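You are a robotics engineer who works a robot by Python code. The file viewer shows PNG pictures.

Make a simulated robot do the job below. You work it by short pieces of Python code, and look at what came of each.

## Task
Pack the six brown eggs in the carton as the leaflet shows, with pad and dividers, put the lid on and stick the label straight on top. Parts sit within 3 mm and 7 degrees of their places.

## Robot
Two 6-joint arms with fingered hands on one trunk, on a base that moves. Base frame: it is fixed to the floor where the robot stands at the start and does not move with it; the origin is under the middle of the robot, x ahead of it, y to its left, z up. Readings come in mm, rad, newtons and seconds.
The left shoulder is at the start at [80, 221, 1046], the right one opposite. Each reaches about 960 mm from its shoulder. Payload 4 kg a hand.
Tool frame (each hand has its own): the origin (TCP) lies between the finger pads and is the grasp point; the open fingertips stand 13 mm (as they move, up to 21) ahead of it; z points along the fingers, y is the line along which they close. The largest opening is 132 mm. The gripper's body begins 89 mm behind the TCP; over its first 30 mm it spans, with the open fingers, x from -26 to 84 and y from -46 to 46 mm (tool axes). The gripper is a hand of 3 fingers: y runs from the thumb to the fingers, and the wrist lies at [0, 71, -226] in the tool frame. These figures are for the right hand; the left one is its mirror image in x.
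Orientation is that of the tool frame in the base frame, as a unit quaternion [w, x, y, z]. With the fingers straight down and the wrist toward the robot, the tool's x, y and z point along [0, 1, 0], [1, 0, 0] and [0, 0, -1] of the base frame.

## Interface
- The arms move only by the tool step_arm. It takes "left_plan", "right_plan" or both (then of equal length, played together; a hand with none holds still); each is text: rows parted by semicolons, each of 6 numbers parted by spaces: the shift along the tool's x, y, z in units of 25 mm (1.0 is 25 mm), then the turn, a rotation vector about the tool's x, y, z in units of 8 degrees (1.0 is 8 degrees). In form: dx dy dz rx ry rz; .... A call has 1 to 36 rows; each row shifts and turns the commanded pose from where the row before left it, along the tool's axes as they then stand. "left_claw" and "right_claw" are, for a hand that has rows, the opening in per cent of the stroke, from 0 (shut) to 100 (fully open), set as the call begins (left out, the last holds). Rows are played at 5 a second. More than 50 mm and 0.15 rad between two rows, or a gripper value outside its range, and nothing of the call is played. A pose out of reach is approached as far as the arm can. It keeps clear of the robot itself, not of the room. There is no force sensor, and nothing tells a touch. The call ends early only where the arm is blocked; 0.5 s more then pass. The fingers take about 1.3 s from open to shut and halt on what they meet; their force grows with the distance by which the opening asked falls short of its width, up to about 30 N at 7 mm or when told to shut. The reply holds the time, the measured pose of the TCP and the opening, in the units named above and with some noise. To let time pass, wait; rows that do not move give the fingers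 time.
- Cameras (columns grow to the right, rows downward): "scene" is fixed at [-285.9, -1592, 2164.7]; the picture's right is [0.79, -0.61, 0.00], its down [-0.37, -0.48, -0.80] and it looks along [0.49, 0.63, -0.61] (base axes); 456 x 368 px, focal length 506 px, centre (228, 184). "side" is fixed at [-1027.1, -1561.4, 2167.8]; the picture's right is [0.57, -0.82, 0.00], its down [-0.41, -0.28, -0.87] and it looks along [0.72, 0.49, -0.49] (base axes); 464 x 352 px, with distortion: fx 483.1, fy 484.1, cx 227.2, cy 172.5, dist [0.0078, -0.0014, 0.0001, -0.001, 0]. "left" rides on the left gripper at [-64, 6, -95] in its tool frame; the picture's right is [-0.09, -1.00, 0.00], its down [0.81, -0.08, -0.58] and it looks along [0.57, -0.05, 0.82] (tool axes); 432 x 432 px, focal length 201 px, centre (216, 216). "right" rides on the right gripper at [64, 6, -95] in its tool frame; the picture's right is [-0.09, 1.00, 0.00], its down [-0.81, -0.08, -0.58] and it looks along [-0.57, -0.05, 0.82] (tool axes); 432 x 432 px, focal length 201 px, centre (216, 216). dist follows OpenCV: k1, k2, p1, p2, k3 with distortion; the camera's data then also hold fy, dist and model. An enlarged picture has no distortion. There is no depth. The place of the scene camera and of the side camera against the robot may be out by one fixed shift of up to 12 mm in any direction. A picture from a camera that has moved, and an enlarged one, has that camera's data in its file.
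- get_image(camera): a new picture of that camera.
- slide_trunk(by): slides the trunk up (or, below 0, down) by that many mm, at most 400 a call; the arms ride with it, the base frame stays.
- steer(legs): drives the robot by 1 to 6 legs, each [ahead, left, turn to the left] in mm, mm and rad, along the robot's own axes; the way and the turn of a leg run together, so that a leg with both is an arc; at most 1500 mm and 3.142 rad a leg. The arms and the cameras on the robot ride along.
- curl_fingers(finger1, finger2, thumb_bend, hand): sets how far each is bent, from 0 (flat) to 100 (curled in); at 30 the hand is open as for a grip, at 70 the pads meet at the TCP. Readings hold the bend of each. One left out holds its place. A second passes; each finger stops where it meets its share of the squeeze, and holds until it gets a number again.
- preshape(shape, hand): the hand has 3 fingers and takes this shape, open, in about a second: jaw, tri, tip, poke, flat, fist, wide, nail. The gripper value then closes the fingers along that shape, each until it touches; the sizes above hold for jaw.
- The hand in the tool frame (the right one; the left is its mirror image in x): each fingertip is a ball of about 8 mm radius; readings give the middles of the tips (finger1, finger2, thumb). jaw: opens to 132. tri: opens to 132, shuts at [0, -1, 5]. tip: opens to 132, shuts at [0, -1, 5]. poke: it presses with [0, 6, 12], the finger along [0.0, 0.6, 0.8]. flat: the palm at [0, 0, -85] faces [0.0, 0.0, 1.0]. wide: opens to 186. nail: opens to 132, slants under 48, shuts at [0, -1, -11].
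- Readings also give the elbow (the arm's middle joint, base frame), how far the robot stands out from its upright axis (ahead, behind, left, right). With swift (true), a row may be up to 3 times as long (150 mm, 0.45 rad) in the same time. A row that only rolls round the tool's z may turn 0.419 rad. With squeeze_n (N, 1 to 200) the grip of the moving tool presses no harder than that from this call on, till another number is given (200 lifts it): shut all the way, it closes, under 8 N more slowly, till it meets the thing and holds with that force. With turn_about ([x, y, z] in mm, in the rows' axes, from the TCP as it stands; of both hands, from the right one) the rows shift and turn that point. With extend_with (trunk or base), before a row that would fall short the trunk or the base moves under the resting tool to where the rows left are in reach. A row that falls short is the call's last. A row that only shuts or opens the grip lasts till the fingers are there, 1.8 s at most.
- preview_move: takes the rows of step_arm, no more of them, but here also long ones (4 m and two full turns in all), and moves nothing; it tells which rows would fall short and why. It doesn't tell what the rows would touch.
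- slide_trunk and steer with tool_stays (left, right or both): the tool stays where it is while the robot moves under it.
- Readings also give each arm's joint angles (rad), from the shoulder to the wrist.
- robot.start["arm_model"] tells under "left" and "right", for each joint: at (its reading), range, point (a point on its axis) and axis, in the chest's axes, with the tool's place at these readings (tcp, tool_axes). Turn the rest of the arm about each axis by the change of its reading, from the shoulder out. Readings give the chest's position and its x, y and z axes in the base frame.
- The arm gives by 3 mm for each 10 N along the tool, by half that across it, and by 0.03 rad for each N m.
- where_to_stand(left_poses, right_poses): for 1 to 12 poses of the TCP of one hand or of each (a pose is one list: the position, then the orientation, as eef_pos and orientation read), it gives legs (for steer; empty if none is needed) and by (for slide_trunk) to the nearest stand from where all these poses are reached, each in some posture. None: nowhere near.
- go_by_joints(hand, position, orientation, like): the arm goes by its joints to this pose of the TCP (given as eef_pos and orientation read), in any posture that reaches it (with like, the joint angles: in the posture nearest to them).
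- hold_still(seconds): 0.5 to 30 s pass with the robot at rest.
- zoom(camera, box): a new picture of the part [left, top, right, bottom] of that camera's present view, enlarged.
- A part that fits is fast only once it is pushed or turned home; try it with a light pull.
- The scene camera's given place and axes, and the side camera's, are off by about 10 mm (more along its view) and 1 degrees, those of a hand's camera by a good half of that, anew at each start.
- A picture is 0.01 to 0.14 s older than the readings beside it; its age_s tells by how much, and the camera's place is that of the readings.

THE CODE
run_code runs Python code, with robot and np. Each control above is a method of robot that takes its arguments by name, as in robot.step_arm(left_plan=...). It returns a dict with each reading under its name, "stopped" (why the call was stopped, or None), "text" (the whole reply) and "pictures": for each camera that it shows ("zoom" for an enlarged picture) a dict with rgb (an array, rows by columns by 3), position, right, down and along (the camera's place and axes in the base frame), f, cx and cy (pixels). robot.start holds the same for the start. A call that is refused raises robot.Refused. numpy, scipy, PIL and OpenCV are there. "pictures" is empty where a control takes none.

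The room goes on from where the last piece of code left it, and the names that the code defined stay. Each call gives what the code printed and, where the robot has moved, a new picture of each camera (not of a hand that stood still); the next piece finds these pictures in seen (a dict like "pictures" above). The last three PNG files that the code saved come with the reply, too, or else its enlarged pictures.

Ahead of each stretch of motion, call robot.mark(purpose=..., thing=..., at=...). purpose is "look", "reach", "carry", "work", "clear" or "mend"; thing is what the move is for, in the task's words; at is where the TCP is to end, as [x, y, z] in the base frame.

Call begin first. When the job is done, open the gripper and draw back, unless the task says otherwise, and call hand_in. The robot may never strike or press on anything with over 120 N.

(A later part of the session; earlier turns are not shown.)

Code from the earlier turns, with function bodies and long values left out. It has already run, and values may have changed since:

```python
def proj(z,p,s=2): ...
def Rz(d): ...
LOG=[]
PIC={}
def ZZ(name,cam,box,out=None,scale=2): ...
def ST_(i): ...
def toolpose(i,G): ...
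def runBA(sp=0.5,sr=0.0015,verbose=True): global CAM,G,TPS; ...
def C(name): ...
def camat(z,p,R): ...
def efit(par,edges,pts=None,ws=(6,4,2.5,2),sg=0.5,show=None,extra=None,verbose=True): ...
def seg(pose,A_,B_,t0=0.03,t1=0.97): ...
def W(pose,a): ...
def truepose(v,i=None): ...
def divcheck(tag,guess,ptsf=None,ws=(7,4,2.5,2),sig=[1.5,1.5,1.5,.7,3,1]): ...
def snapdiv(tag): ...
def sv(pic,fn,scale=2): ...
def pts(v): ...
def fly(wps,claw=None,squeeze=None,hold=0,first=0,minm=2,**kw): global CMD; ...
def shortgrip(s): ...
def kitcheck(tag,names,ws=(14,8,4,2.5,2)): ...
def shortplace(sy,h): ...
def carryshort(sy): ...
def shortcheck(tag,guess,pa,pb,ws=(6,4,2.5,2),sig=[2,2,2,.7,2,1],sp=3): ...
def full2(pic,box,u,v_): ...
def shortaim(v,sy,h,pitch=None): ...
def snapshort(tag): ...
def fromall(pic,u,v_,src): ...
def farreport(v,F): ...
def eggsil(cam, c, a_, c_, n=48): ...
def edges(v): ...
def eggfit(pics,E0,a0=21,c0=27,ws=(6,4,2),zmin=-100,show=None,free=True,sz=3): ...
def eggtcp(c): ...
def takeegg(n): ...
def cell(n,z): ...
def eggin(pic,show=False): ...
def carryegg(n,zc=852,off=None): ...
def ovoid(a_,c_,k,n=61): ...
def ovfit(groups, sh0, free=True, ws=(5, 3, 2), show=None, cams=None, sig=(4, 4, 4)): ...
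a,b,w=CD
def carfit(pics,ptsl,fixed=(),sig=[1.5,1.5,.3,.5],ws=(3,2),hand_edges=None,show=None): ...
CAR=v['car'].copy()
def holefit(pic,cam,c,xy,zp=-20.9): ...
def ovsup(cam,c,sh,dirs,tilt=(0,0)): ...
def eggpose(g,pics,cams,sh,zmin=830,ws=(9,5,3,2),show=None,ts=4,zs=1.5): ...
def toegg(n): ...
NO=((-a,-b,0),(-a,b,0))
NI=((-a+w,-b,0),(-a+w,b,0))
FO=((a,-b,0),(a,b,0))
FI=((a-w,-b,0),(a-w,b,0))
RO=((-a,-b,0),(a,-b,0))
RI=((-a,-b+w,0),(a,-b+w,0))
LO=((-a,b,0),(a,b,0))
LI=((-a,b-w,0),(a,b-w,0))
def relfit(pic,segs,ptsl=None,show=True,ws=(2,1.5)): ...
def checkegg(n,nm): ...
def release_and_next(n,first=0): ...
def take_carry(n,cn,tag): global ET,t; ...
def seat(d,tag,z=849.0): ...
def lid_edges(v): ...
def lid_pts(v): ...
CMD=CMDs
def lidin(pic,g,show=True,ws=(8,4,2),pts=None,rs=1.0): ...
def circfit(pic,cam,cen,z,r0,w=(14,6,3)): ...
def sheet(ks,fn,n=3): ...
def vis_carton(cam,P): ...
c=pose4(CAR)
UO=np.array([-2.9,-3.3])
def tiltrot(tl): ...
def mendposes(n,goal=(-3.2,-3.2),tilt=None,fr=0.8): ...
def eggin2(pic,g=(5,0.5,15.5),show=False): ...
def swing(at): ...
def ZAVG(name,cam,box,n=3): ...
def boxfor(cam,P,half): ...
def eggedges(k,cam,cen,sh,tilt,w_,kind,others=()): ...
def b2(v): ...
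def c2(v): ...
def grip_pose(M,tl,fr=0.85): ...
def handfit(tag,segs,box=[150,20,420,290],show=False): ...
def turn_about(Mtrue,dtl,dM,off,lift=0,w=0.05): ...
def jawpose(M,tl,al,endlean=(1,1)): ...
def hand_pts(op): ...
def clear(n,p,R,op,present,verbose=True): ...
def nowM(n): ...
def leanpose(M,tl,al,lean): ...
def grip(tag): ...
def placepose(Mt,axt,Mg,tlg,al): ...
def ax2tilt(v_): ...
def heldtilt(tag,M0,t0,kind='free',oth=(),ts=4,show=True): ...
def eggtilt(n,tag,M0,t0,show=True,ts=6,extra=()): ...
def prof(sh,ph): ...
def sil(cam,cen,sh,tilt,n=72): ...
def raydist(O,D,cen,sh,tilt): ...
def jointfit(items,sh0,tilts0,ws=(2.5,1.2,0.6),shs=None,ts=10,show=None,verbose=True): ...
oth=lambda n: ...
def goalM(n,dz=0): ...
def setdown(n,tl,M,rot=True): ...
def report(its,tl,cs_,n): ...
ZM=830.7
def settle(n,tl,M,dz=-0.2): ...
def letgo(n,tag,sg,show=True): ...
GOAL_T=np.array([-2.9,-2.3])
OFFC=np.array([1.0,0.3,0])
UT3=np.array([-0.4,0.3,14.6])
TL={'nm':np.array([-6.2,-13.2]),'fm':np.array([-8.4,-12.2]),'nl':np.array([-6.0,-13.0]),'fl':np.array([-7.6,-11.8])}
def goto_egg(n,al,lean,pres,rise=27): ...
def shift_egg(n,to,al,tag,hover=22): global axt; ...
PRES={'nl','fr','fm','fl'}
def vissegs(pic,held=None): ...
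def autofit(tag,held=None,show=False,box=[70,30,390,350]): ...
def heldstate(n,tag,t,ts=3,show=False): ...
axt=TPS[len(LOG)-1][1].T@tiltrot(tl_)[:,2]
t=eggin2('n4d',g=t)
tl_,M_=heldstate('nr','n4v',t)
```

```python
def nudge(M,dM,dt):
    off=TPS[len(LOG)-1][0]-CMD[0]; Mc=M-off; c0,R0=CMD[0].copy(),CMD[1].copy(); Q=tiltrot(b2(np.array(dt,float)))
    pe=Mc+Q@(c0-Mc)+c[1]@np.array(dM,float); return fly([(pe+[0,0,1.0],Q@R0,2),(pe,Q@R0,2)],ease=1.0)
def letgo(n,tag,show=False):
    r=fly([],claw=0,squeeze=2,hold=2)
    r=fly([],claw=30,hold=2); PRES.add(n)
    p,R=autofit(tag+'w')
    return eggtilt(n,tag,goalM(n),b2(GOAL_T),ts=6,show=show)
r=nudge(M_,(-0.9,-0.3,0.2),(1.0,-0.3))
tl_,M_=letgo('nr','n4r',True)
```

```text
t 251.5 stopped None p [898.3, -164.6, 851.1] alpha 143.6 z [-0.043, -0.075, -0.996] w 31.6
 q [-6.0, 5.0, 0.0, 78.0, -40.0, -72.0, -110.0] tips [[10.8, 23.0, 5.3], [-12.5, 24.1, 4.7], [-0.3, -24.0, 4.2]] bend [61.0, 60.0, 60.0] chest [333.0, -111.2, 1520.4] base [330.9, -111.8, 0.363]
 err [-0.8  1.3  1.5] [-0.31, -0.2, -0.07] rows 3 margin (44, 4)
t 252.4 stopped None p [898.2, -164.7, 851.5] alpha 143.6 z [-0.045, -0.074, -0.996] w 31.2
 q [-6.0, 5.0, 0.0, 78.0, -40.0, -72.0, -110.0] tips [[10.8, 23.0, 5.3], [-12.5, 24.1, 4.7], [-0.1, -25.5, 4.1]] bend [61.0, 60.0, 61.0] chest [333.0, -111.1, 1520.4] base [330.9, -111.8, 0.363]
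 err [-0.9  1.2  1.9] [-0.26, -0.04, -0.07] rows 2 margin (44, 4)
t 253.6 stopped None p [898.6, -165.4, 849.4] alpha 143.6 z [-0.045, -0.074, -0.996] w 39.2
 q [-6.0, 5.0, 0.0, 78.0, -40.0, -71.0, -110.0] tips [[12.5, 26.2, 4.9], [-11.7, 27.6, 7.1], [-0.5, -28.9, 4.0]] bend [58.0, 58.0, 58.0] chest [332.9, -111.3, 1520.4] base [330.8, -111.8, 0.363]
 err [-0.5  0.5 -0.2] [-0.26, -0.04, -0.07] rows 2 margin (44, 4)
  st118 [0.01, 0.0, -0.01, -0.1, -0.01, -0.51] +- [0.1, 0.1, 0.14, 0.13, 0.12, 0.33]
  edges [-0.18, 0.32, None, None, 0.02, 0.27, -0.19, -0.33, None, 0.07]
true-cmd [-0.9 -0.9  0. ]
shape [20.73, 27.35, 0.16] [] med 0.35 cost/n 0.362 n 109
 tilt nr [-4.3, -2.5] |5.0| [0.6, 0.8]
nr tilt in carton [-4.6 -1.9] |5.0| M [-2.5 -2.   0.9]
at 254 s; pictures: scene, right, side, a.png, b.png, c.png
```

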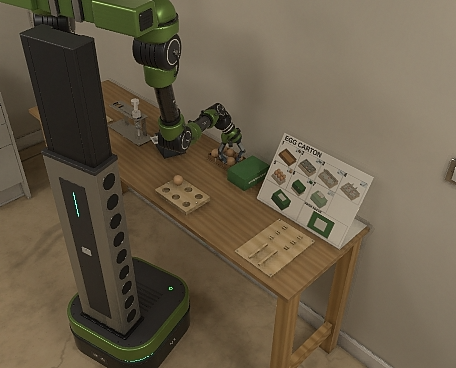

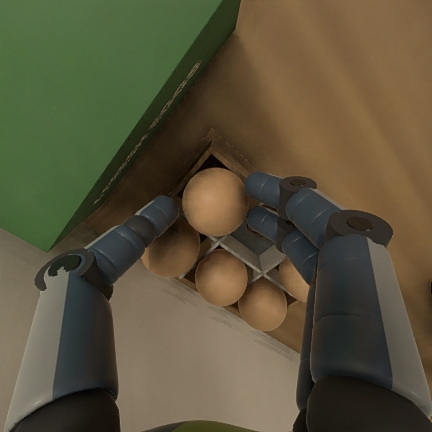

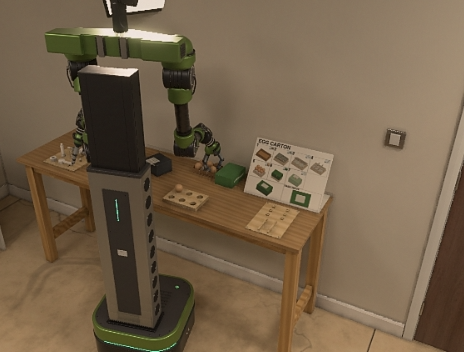

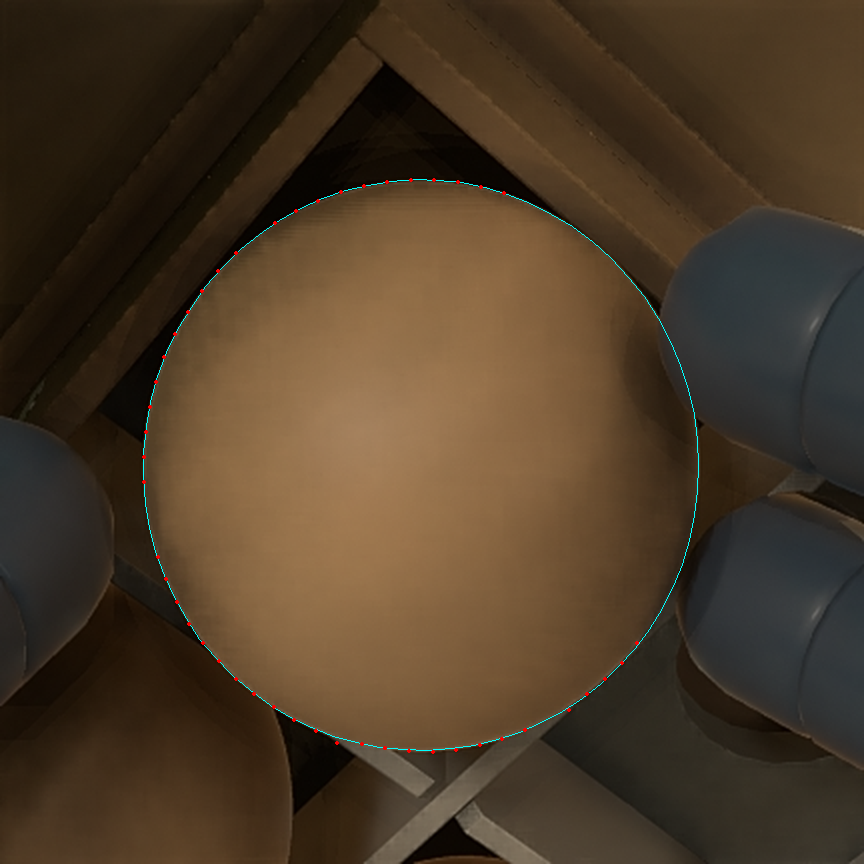

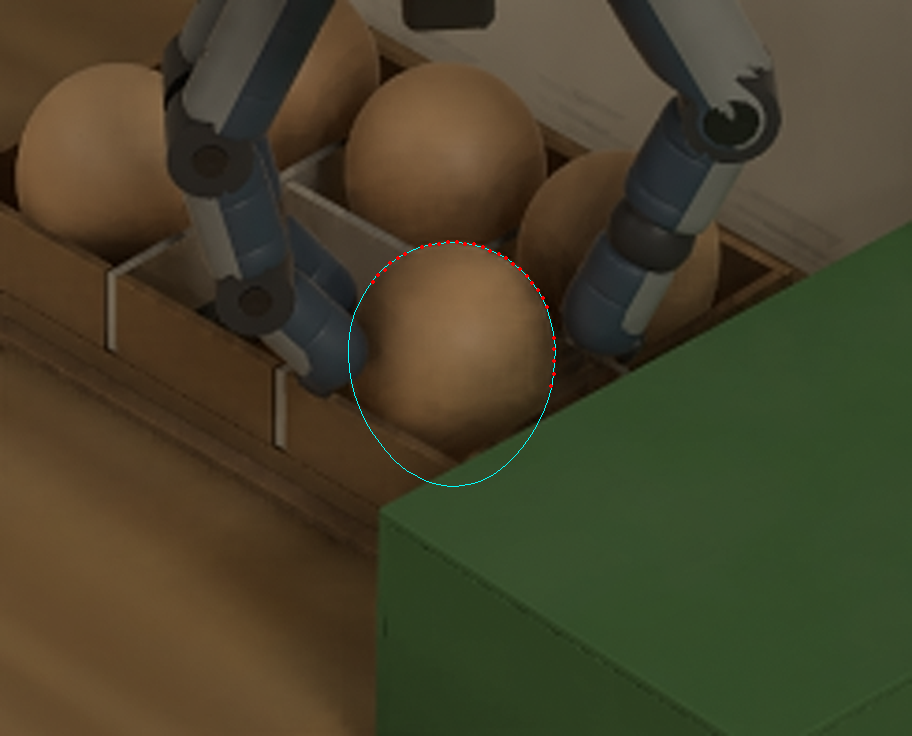

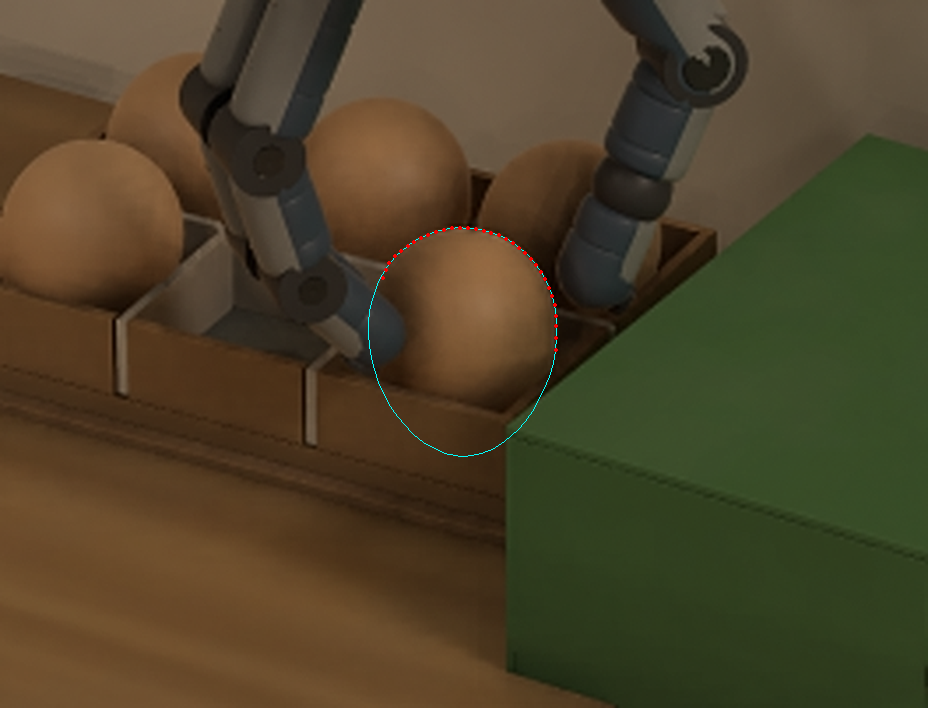

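```python
print(PRES)
for al,ln in ((146,(-7,-11)),(146,(-7,-14)),(149,(-8,-12))):
    p0,R0=leanpose(nowM('fm'),TL['fm'],CAR[3]+al,ln); clear('fm',p0,R0,40,['nl','nr','fr','fl'])
    ax_=R0.T@tiltrot(TL['fm'])[:,2]; p1,R1=placepose(UT3-4.2*ax_,ax_,goalM('fm'),b2(GOAL_T),CAR[3]+al); print(c2(ax2tilt(-R1[:,2]))); clear('fm',p1,R1,39,['nl','nr','fr','fl'])
t=goto_egg('fm',147,(-7.5,-12),['nl','nr','fr','fl'])
```

```text
{'fl', 'nr', 'fr', 'nl', 'fm'}
    {'f1': (np.float64(16.7), 'nl'), 'rim': (np.float64(5.1), 'f1'), 'm': (np.float64(18.1), 'nl'), 'f2': (np.float64(3.3), 'fl'), 'th': (np.float64(9.3), 'fr'), 'wall': (np.float64(11.2), '')}
[ 0.  -2.3]
    {'f1': (np.float64(16.6), 'nl'), 'rim': (np.float64(6.2), 'th'), 'm': (np.float64(17.6), 'nl'), 'f2': (np.float64(1.0), 'fl'), 'th': (np.float64(11.6), 'fr'), 'wall': (np.float64(4.5), '')}
    {'f1': (np.float64(17.9), 'nl'), 'rim': (np.float64(4.6), 'th'), 'm': (np.float64(20.3), 'nl'), 'f2': (np.float64(4.3), 'fl'), 'th': (np.float64(8.8), 'fr'), 'wall': (np.float64(11.1), '')}
[ 0.  -5.3]
    {'f1': (np.float64(17.9), 'nl'), 'rim': (np.float64(5.4), 'th'), 'm': (np.float64(19.8), 'nl'), 'f2': (np.float64(1.9), 'fl'), 'th': (np.float64(11.1), 'fr'), 'wall': (np.float64(4.5), '')}
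    {'f1': (np.float64(18.3), 'nl'), 'rim': (np.float64(4.6), 'f1'), 'm': (np.float64(18.0), 'nl'), 'f2': (np.float64(4.9), 'fl'), 'th': (np.float64(10.6), 'fr'), 'wall': (np.float64(10.7), '')}
[-1.  -3.3]
    {'f1': (np.float64(18.2), 'nl'), 'rim': (np.float64(6.4), 'th'), 'm': (np.float64(17.4), 'nl'), 'f2': (np.float64(2.6), 'fl'), 'th': (np.float64(12.8), 'fr'), 'wall': (np.float64(4.0), '')}
    {'f1': (np.float64(17.4), 'nl'), 'rim': (np.float64(4.9), 'f1'), 'm': (np.float64(18.4), 'nl'), 'f2': (np.float64(4.1), 'fl'), 'th': (np.float64(9.6), 'fr'), 'wall': (np.float64(11.2), '')}
t 256.2 stopped None p [938.6, -116.4, 848.9] alpha 154.6 z [0.097, 0.221, -0.97] w 39.3
 q [-2.0, 4.0, 0.0, 79.0, -28.0, -50.0, -115.0] tips [[11.6, 28.8, 5.7], [-11.7, 27.6, 7.1], [-0.5, -28.9, 4.0]] bend [58.0, 58.0, 58.0] chest [332.9, -111.4, 1520.4] base [330.9, -111.8, 0.363]
 err [-0.6 -1.4  0.6] [-0.08, 0.22, -0.08] rows 11 margin (41, 4)
a,c [21.0, 23.1] n 44 med 0.10662042782680156
egg in tool [-1.   0.8 15.5]
at 256 s; pictures: scene, right, side, a.png
```

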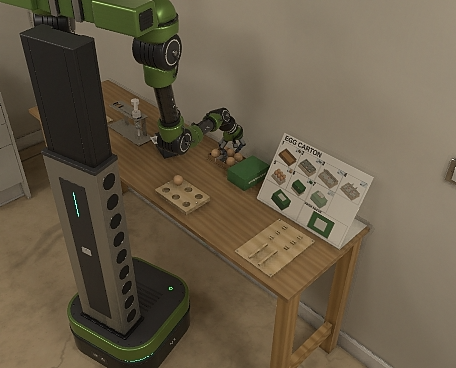

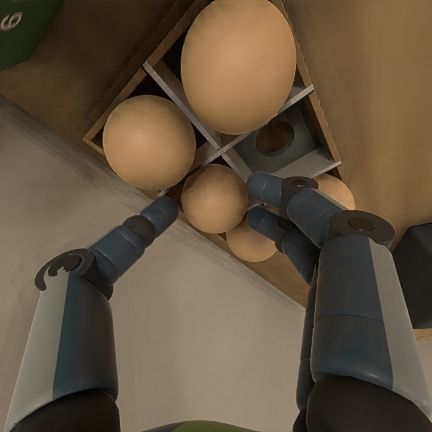

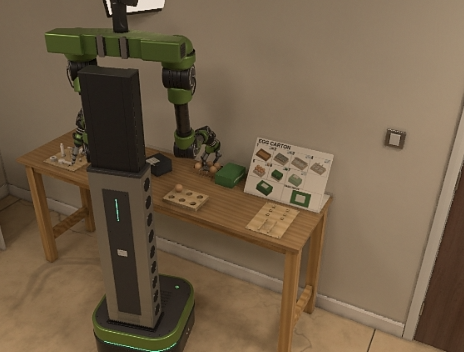

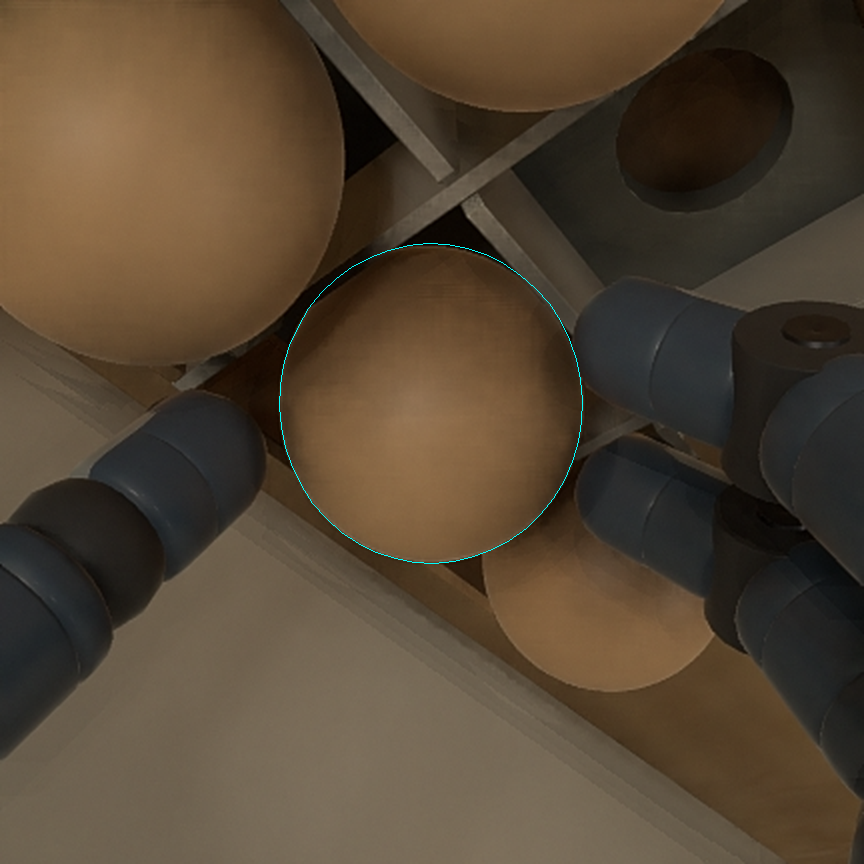

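```python
def lift_turn(n,al,tag):
    global axt
    t=grip(tag+'p'); axt=CMD[1].T@tiltrot(TL[n])[:,2]; Mt=t-4.2*axt; PRES.discard(n)
    aw=c[1]@np.array([.8,.8,0])
    p1,R1=placepose(Mt,axt,goalM(n,4.5)+aw,b2(GOAL_T),CAR[3]+al); print('end lean',c2(ax2tilt(-R1[:,2]))); clear(n,p1,R1,31,list(PRES))
    r=fly([(CMD[0]+[0,0,4]+aw,CMD[1],4),(p1,R1,4)],w=0.08)
    ZZ(tag+'l','right',[120,110,310,300]); t=eggin2(tag+'l',g=t)
    autofit(tag+'w',t); return t
t=lift_turn('fm',146,'n5')
tl_,M_=heldstate('fm','n5u',t,show=True)
```

```text
t 257.2 stopped None p [938.7, -116.5, 849.0] alpha 154.6 z [0.097, 0.219, -0.971] w 29.7
 q [-2.0, 4.0, 0.0, 79.0, -28.0, -50.0, -115.0] tips [[12.5, 22.8, 5.5], [-12.1, 23.5, 5.0], [-0.3, -24.5, 4.8]] bend [61.0, 60.0, 61.0] chest [332.8, -111.3, 1520.4] base [330.9, -111.8, 0.363]
 err [-0.5 -1.5  0.7] [-0.24, 0.25, -0.09] rows 1 margin (58, 5)
a,c [21.0, 23.1] n 39 med 0.10457410926718622
egg in tool [-1.5  0.7 15.8]
end lean [-0.5 -3.3]
    {'f1': (np.float64(22.7), 'nl'), 'rim': (np.float64(11.4), 'f1'), 'm': (np.float64(25.0), 'nl'), 'f2': (np.float64(3.7), 'fl'), 'th': (np.float64(13.0), 'fr'), 'wall': (np.float64(7.8), '')}
t 258.8 stopped None p [939.7, -112.1, 853.4] alpha 153.8 z [0.002, 0.06, -0.998] w 29.3
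 q [-6.0, 10.0, 0.0, 74.0, -33.0, -61.0, -116.0] tips [[12.5, 22.8, 5.5], [-12.6, 21.9, 6.0], [-0.3, -24.5, 4.8]] bend [61.0, 61.0, 61.0] chest [333.2, -111.1, 1520.4] base [330.9, -111.8, 0.363]
 err [-1.6  0.7 -1.6] [0.08, -0.11, -0.06] rows 6 margin (55, 4)
a,c [21.0, 23.1] n 44 med 0.13443100067414337
egg in tool [-0.4  0.4 14.6]
  st121 [0.06, 0.01, 0.05, -0.18, 0.56, 0.28] +- [0.1, 0.1, 0.06, 0.08, 0.07, 0.11]
  edges [-0.1, 0.06, -0.09, -0.31, 0.12, 0.19, -0.33, -0.15, -0.0, 0.05, 0.08, -0.02, 0.1, 0.16, -0.06, 0.0]
true-cmd [-1.6 -0.1 -0.5]
shape [20.73, 27.35, 0.16] [] med 0.49 cost/n 0.413 n 79
 tilt fm [-6.5, -2.7] |7.1| [0.5, 0.5]
fm tilt in carton [-6.8 -1.9] |7.1| M [-2.1 -2.5  4.9]
at 259 s; pictures: scene, right, side, a.png, b.png, c.png
```

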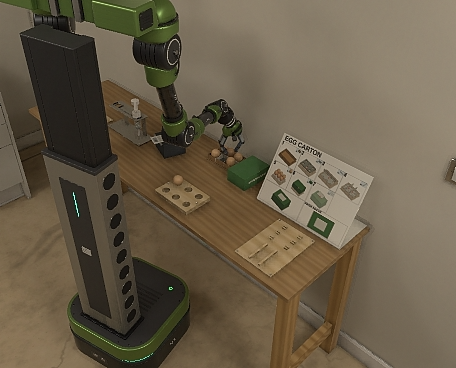

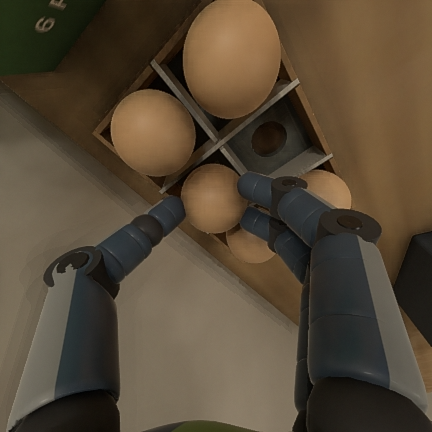

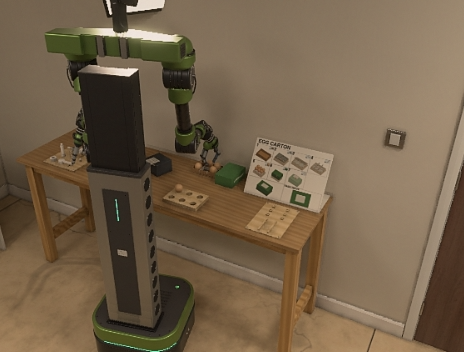

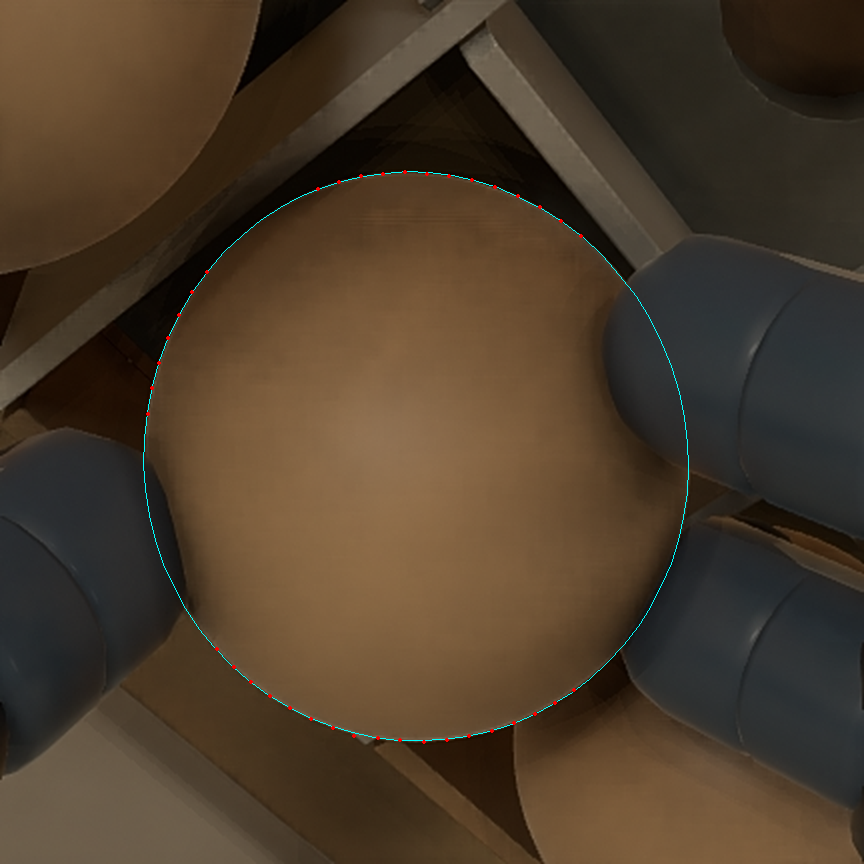

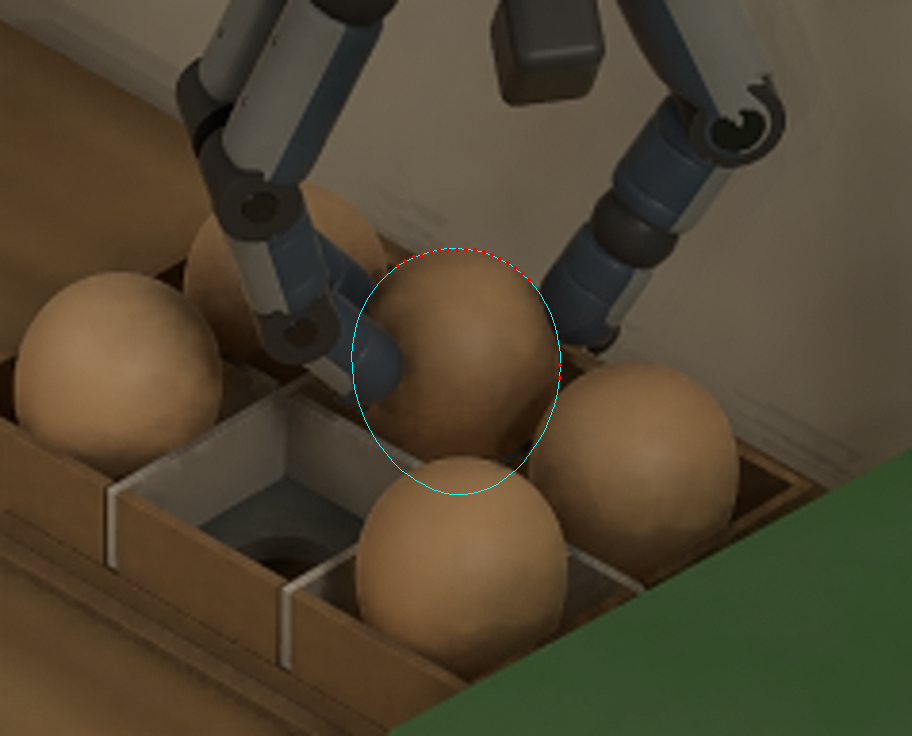

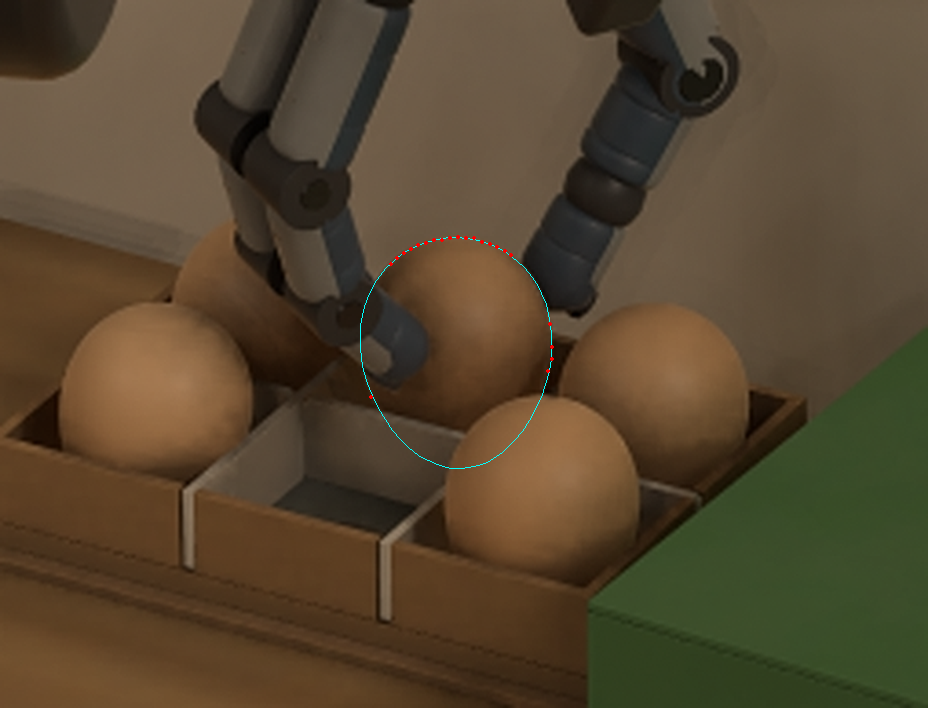

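```python
def settle(n,tl,M,dz=0.1,dal=0,goal=None,gM=None):
    Mg=goalM(n,dz) if gM is None else cell(n,ZM+dz)+c[1]@np.r_[gM,0]
    dM=Mg-M; Qz=Rz(dal); dt=b2(GOAL_T if goal is None else np.array(goal))-Qz[:2,:2]@tl
    off=TPS[len(LOG)-1][0]-CMD[0]; Mc=M-off; c0,R0=CMD[0].copy(),CMD[1].copy(); Q=tiltrot(dt)@Qz
    pe=Mc+Q@(c0-Mc)+dM; h=min(3.5,-dM[2]); print('end lean',c2(ax2tilt(-(Q@R0)[:,2]))); clear(n,pe,Q@R0,39,list(PRES))
    return fly([(pe+[0,0,h]+c[1]@np.array([.2,.2,0]),Q@R0,8),(pe,Q@R0,3)],w=0.07)
axt=TPS[len(LOG)-1][1].T@tiltrot(tl_)[:,2]
r=settle('fm',tl_,M_,dal=-7,goal=(-4.0,-2.0),gM=(-3.1,-3.0))
z=ZZ('n5d','right',[120,110,310,300]); t=eggin2('n5d',g=t)
p,R=autofit('n5w2',t)
tl_,M_=heldstate('fm','n5v',t,show=True)
```

```text
end lean [ 2.1 -4.2]
    {'f1': (np.float64(16.4), 'nl'), 'rim': (np.float64(6.0), 'th'), 'm': (np.float64(22.9), 'nl'), 'f2': (np.float64(-0.1), 'fl'), 'th': (np.float64(7.3), 'fr'), 'wall': (np.float64(6.9), '')}
t 260.1 stopped None p [941.7, -112.5, 852.4] alpha 147.0 z [-0.044, 0.069, -0.997] w 29.3
 q [-5.0, 12.0, 0.0, 71.0, -33.0, -65.0, -111.0] tips [[12.5, 22.8, 5.5], [-12.6, 21.9, 6.0], [-0.3, -24.5, 4.8]] bend [61.0, 61.0, 61.0] chest [333.1, -111.1, 1520.4] base [330.9, -111.8, 0.363]
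 err [0.6 1.  1.5] [0.05, -0.11, 0.2] rows 6 margin (50, 4)
a,c [21.0, 23.1] n 40 med 0.11770494789857106
egg in tool [-0.1  0.5 14.2]
  st122 [-0.02, -0.0, 0.01, -0.74, 0.72, -0.78] +- [0.09, 0.1, 0.06, 0.08, 0.07, 0.12]
  edges [0.04, 0.11, -0.24, -0.26, 0.07, 0.06, -0.47, 0.11, 0.15, 0.15, -0.01, -0.06, 0.02, 0.13]
true-cmd [-1.1 -0.1  0.8]
shape [20.73, 27.35, 0.16] [] med 0.32 cost/n 0.318 n 68
 tilt fm [-3.9, -2.1] |4.5| [0.5, 0.7]
fm tilt in carton [-4.2 -1.6] |4.5| M [-2.5 -2.9  2. ]
at 261 s; pictures: scene, right, side, a.png, b.png, c.png
```

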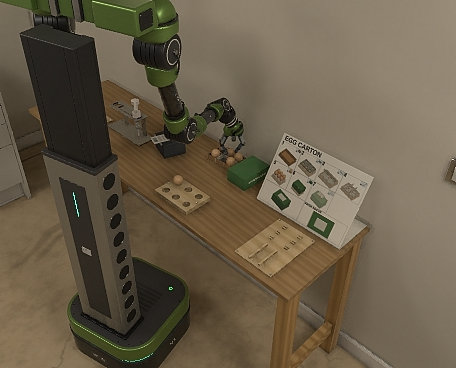

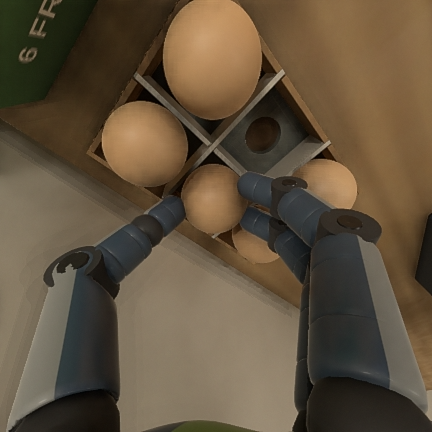

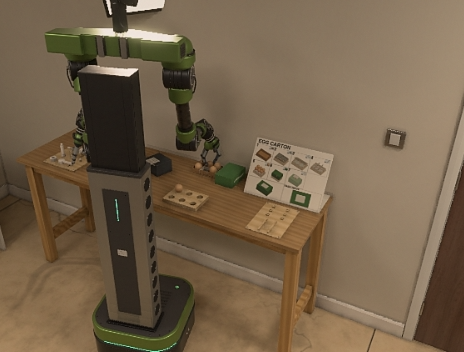

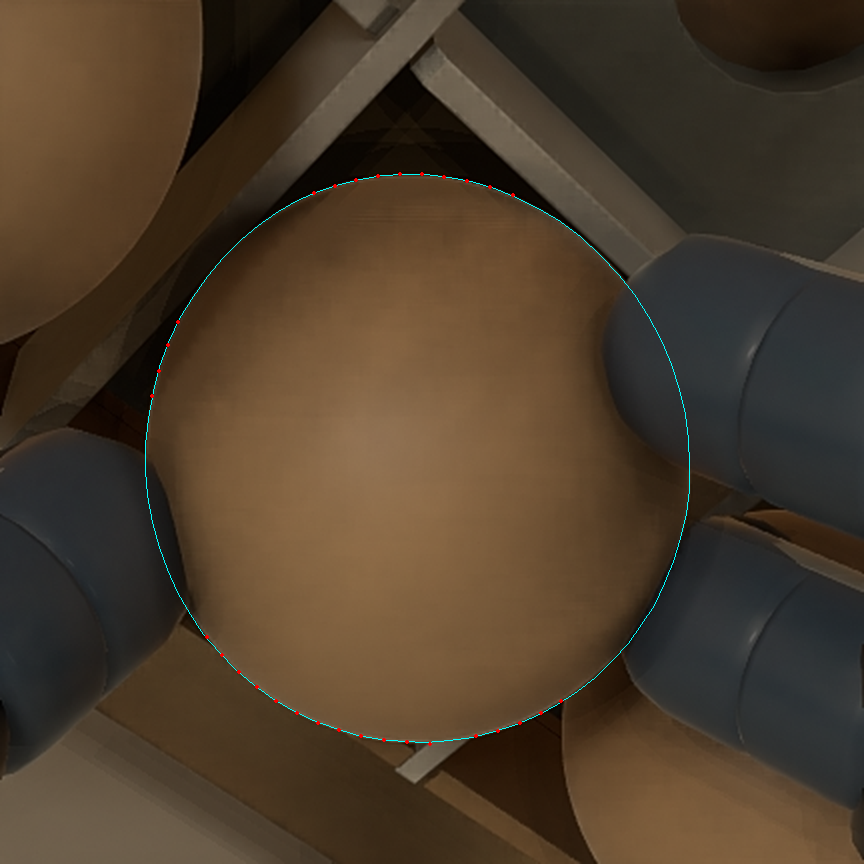

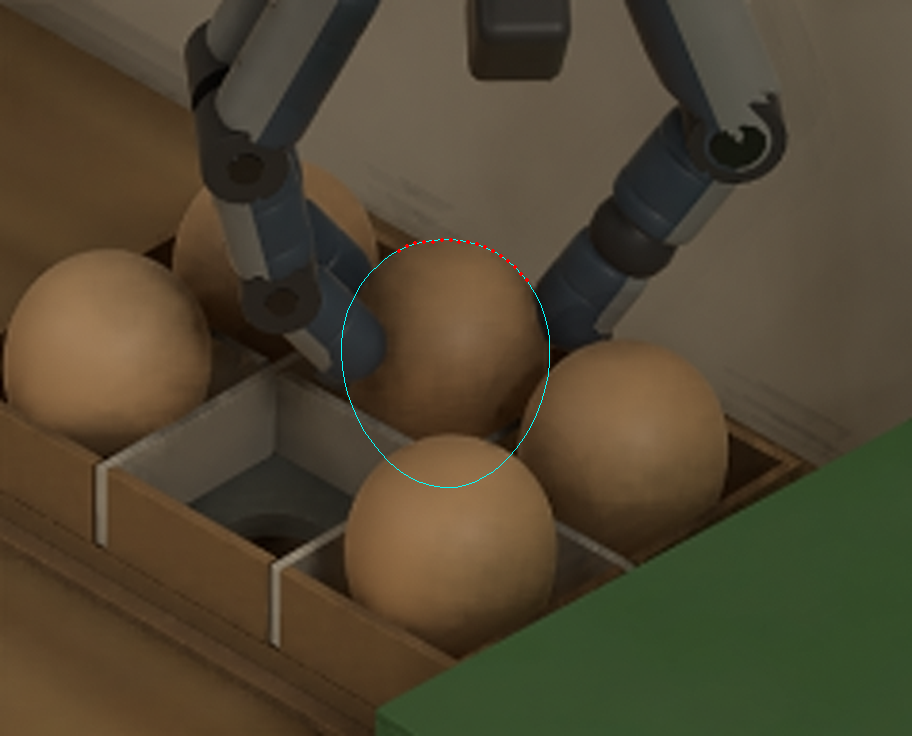

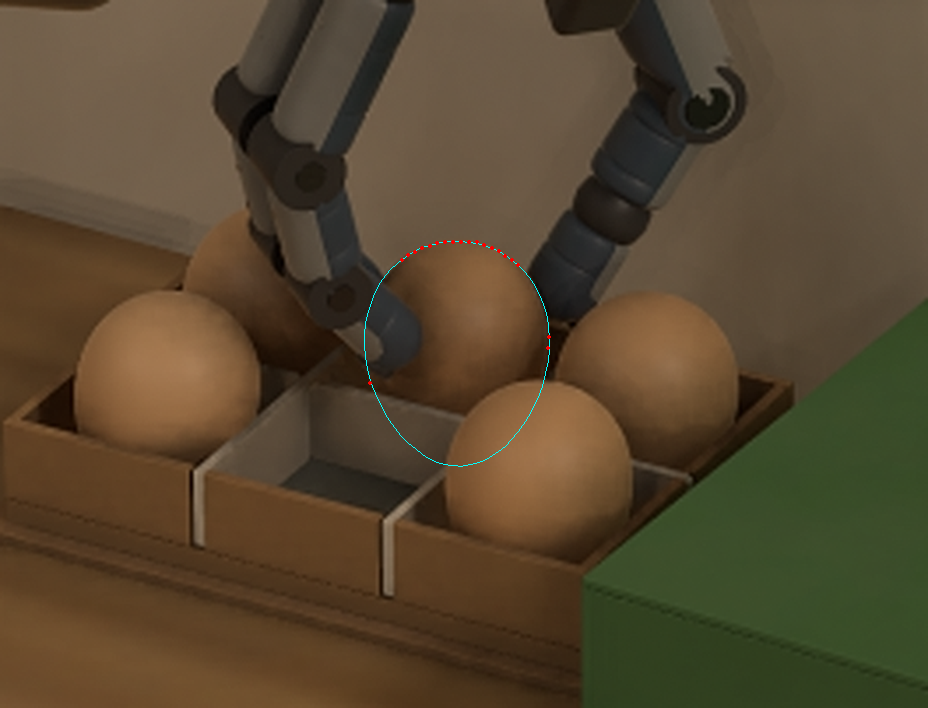

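```python
def letgo(n,tag,d=(0,0,0),show=False):
    r=fly([(CMD[0]+c[1]@np.array(d,float),CMD[1],2)],claw=0,squeeze=2,ease=1.0) if any(d) else fly([],claw=0,squeeze=2,hold=2)
    r=fly([],claw=30,hold=2); PRES.add(n)
    p,R=autofit(tag+'w')
    return eggtilt(n,tag,goalM(n),b2(GOAL_T),ts=6,show=show)
tl_,M_=letgo('fm','n5r',d=(-0.2,0,-0.6),show=True)
```

```text
t 261.5 stopped None p [941.2, -112.6, 851.6] alpha 147.0 z [-0.044, 0.069, -0.997] w 30.4
 q [-5.0, 12.0, 0.0, 71.0, -33.0, -65.0, -111.0] tips [[12.5, 22.8, 5.5], [-12.4, 24.3, 6.0], [-0.3, -24.5, 4.8]] bend [61.0, 60.0, 61.0] chest [333.1, -111.1, 1520.4] base [330.9, -111.8, 0.363]
 err [0.3 0.9 1.3] [0.05, -0.11, 0.2] rows 2 margin (50, 4)
t 262.9 stopped None p [939.6, -113.3, 850.8] alpha 147.0 z [-0.044, 0.069, -0.997] w 38.2
 q [-5.0, 12.0, 0.0, 71.0, -33.0, -65.0, -111.0] tips [[12.1, 27.0, 4.1], [-11.7, 28.3, 5.9], [0.1, -29.3, 3.6]] bend [58.0, 58.0, 58.0] chest [333.1, -111.2, 1520.4] base [330.9, -111.8, 0.363]
 err [-1.3  0.2  0.5] [0.05, -0.11, 0.2] rows 2 margin (50, 4)
  st124 [0.0, 0.0, 0.03, 0.05, 0.39, -0.47] +- [0.09, 0.1, 0.06, 0.08, 0.07, 0.13]
  edges [0.02, 0.09, -0.16, -0.2, 0.06, -0.02, 0.11, -0.01, 0.13, -0.08, 0.1, 0.01, 0.02]
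true-cmd [-0.9 -0.6  0.3]
shape [20.73, 27.35, 0.16] [] med 0.48 cost/n 0.414 n 102
 tilt fm [-6.5, -1.2] |6.6| [0.4, 0.5]
fm tilt in carton [-6.6 -0.3] |6.6| M [-2.9 -1.6  0.9]
at 263 s; pictures: scene, right, side, a.png, b.png, c.png
```

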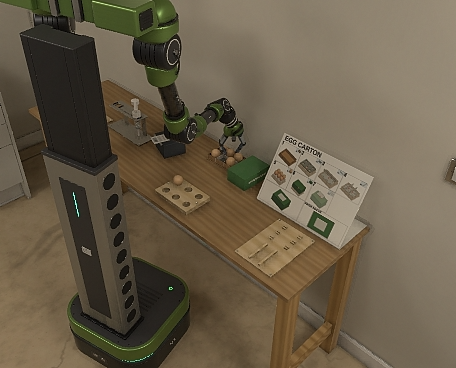

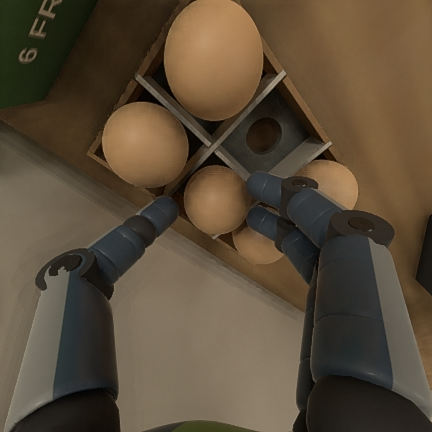

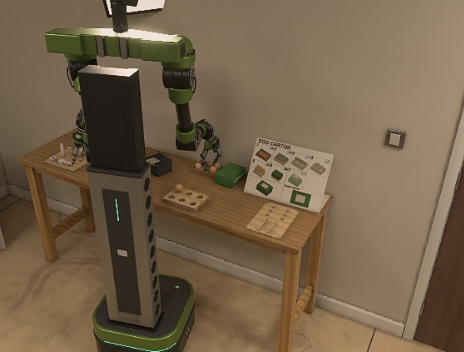

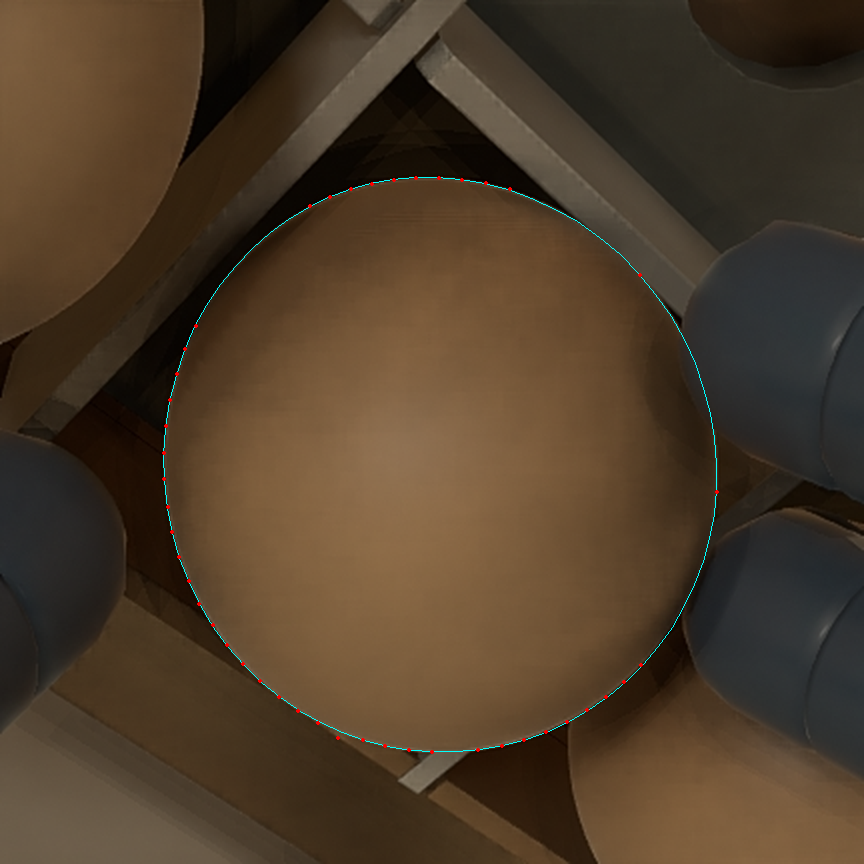

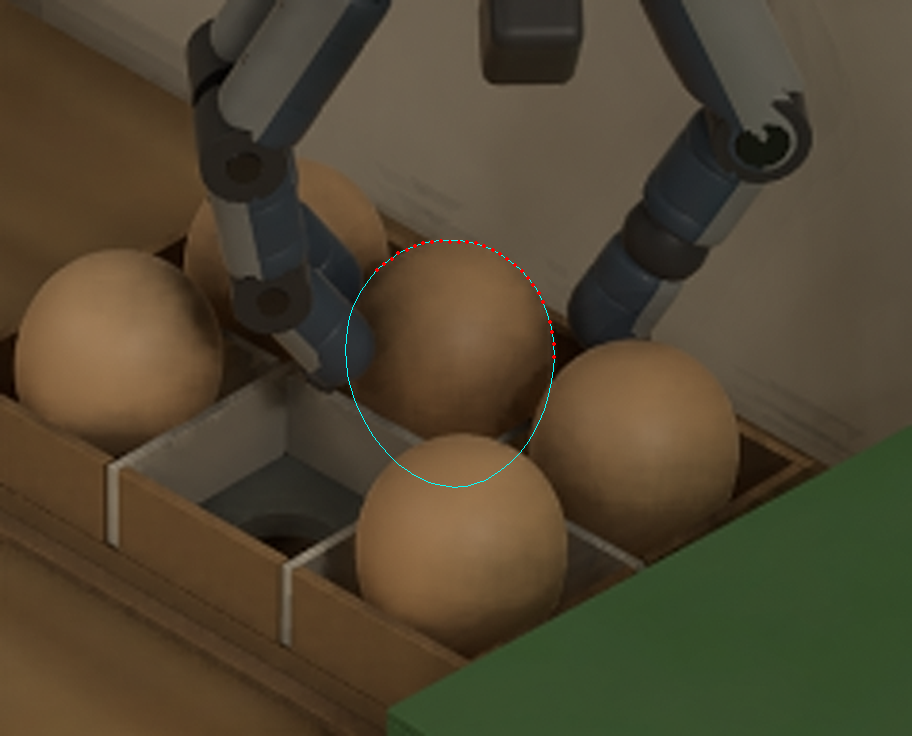

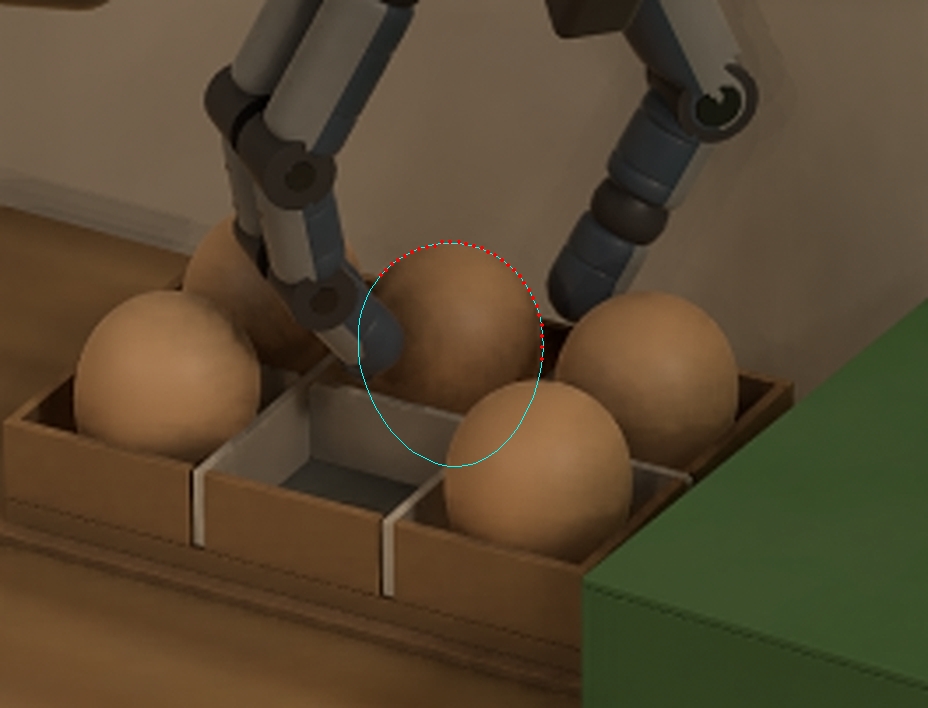

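```python
GOAL_T=np.array([-2.6,-2.9]); GOAL_M=np.array([-2.8,-2.7]); UT3=np.array([-0.2,0.3,14.2])
TL['nl']=np.array([-7.3,-12.5])
t=goto_egg('nl',135,(-7,-8),['nr','fr','fm','fl'])
assert np.linalg.norm(t-UT3)<2.5
t=shift_egg('nl','nm',135,'n6'); PRES.discard('nl')
p,R=autofit('n6w',t,show=True)
tl_,M_=heldstate('nm','n6u',t)
```

```text
{'f1': (np.float64(49.7), 'fl'), 'rim': (np.float64(4.1), 'f1'), 'm': (np.float64(65.0), 'fl'), 'f2': (np.float64(38.3), 'fl'), 'th': (np.float64(8.4), 'fl'), 'wall': (np.float64(66.1), '')}
t 266.0 stopped None p [884.7, -72.3, 848.8] alpha 142.8 z [0.098, 0.153, -0.983] w 39.6
 q [-14.0, 3.0, 0.0, 81.0, -38.0, -66.0, -94.0] tips [[11.8, 27.8, 4.4], [-11.7, 28.3, 5.9], [0.7, -30.2, 3.5]] bend [58.0, 58.0, 58.0] chest [332.7, -111.2, 1520.4] base [330.9, -111.8, 0.363]
 err [-0.2 -0.   0.6] [-0.06, 0.23, 0.07] rows 11 margin (45, 4)
a,c [21.0, 23.1] n 45 med 0.12886251190409662
egg in tool [-0.1 -0.1 14.5]
t 267.2 stopped None p [884.7, -72.6, 848.3] alpha 142.8 z [0.098, 0.153, -0.983] w 31.7
 q [-14.0, 3.0, 0.0, 81.0, -38.0, -66.0, -94.0] tips [[12.0, 23.9, 4.2], [-11.6, 23.8, 4.6], [0.4, -23.8, 4.3]] bend [61.0, 61.0, 60.0] chest [332.8, -111.1, 1520.4] base [330.9, -111.8, 0.363]
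 err [-0.2 -0.3  0.1] [-0.06, 0.23, 0.07] rows 1 margin (49, 4)
a,c [21.0, 23.1] n 43 med 0.14110746382445966
egg in tool [-0.9  0.3 14.3]
end lean [-0.7  0.5]
    {'f1': (np.float64(37.0), 'nr'), 'rim': (np.float64(4.9), 'f2'), 'm': (np.float64(53.7), 'fl'), 'f2': (np.float64(34.7), 'fl'), 'th': (np.float64(6.3), 'nr'), 'wall': (np.float64(60.8), '')}
t 269.5 stopped None p [890.8, -116.9, 871.7] alpha 142.7 z [0.012, -0.01, -1.0] w 31.1
 q [-11.0, 5.0, 0.0, 83.0, -39.0, -75.0, -104.0] tips [[12.3, 23.4, 5.5], [-12.0, 22.9, 5.2], [-0.3, -25.6, 4.2]] bend [61.0, 61.0, 60.0] chest [333.0, -111.1, 1520.4] base [330.9, -111.8, 0.363]
 err [-2.3 -0.   0.5] [-0.16, 0.09, 0.11] rows 9 margin (39, 4)
a,c [21.0, 23.1] n 42 med 0.1575625538194
egg in tool [-0.1  0.3 13.4]
  st127 [0.01, -0.01, 0.11, 0.61, 0.83, 0.36] +- [0.1, 0.1, 0.09, 0.12, 0.14, 0.23]
  edges [-0.24, -0.51, -0.34, 0.22, 0.18, 0.17, 0.0, -0.07, -0.01, -0.18, 0.03, 0.11, 0.09, 0.09]
true-cmd [-2.1 -0.1  1.2]
shape [20.73, 27.35, 0.16] [] med 0.46 cost/n 0.457 n 143
 tilt nm [0.1, -8.1] |8.1| [0.3, 0.3]
nm tilt in carton [-1. -8.] |8.1| M [-3.2 -1.  24.2]
at 270 s; pictures: scene, right, side, a.png
```

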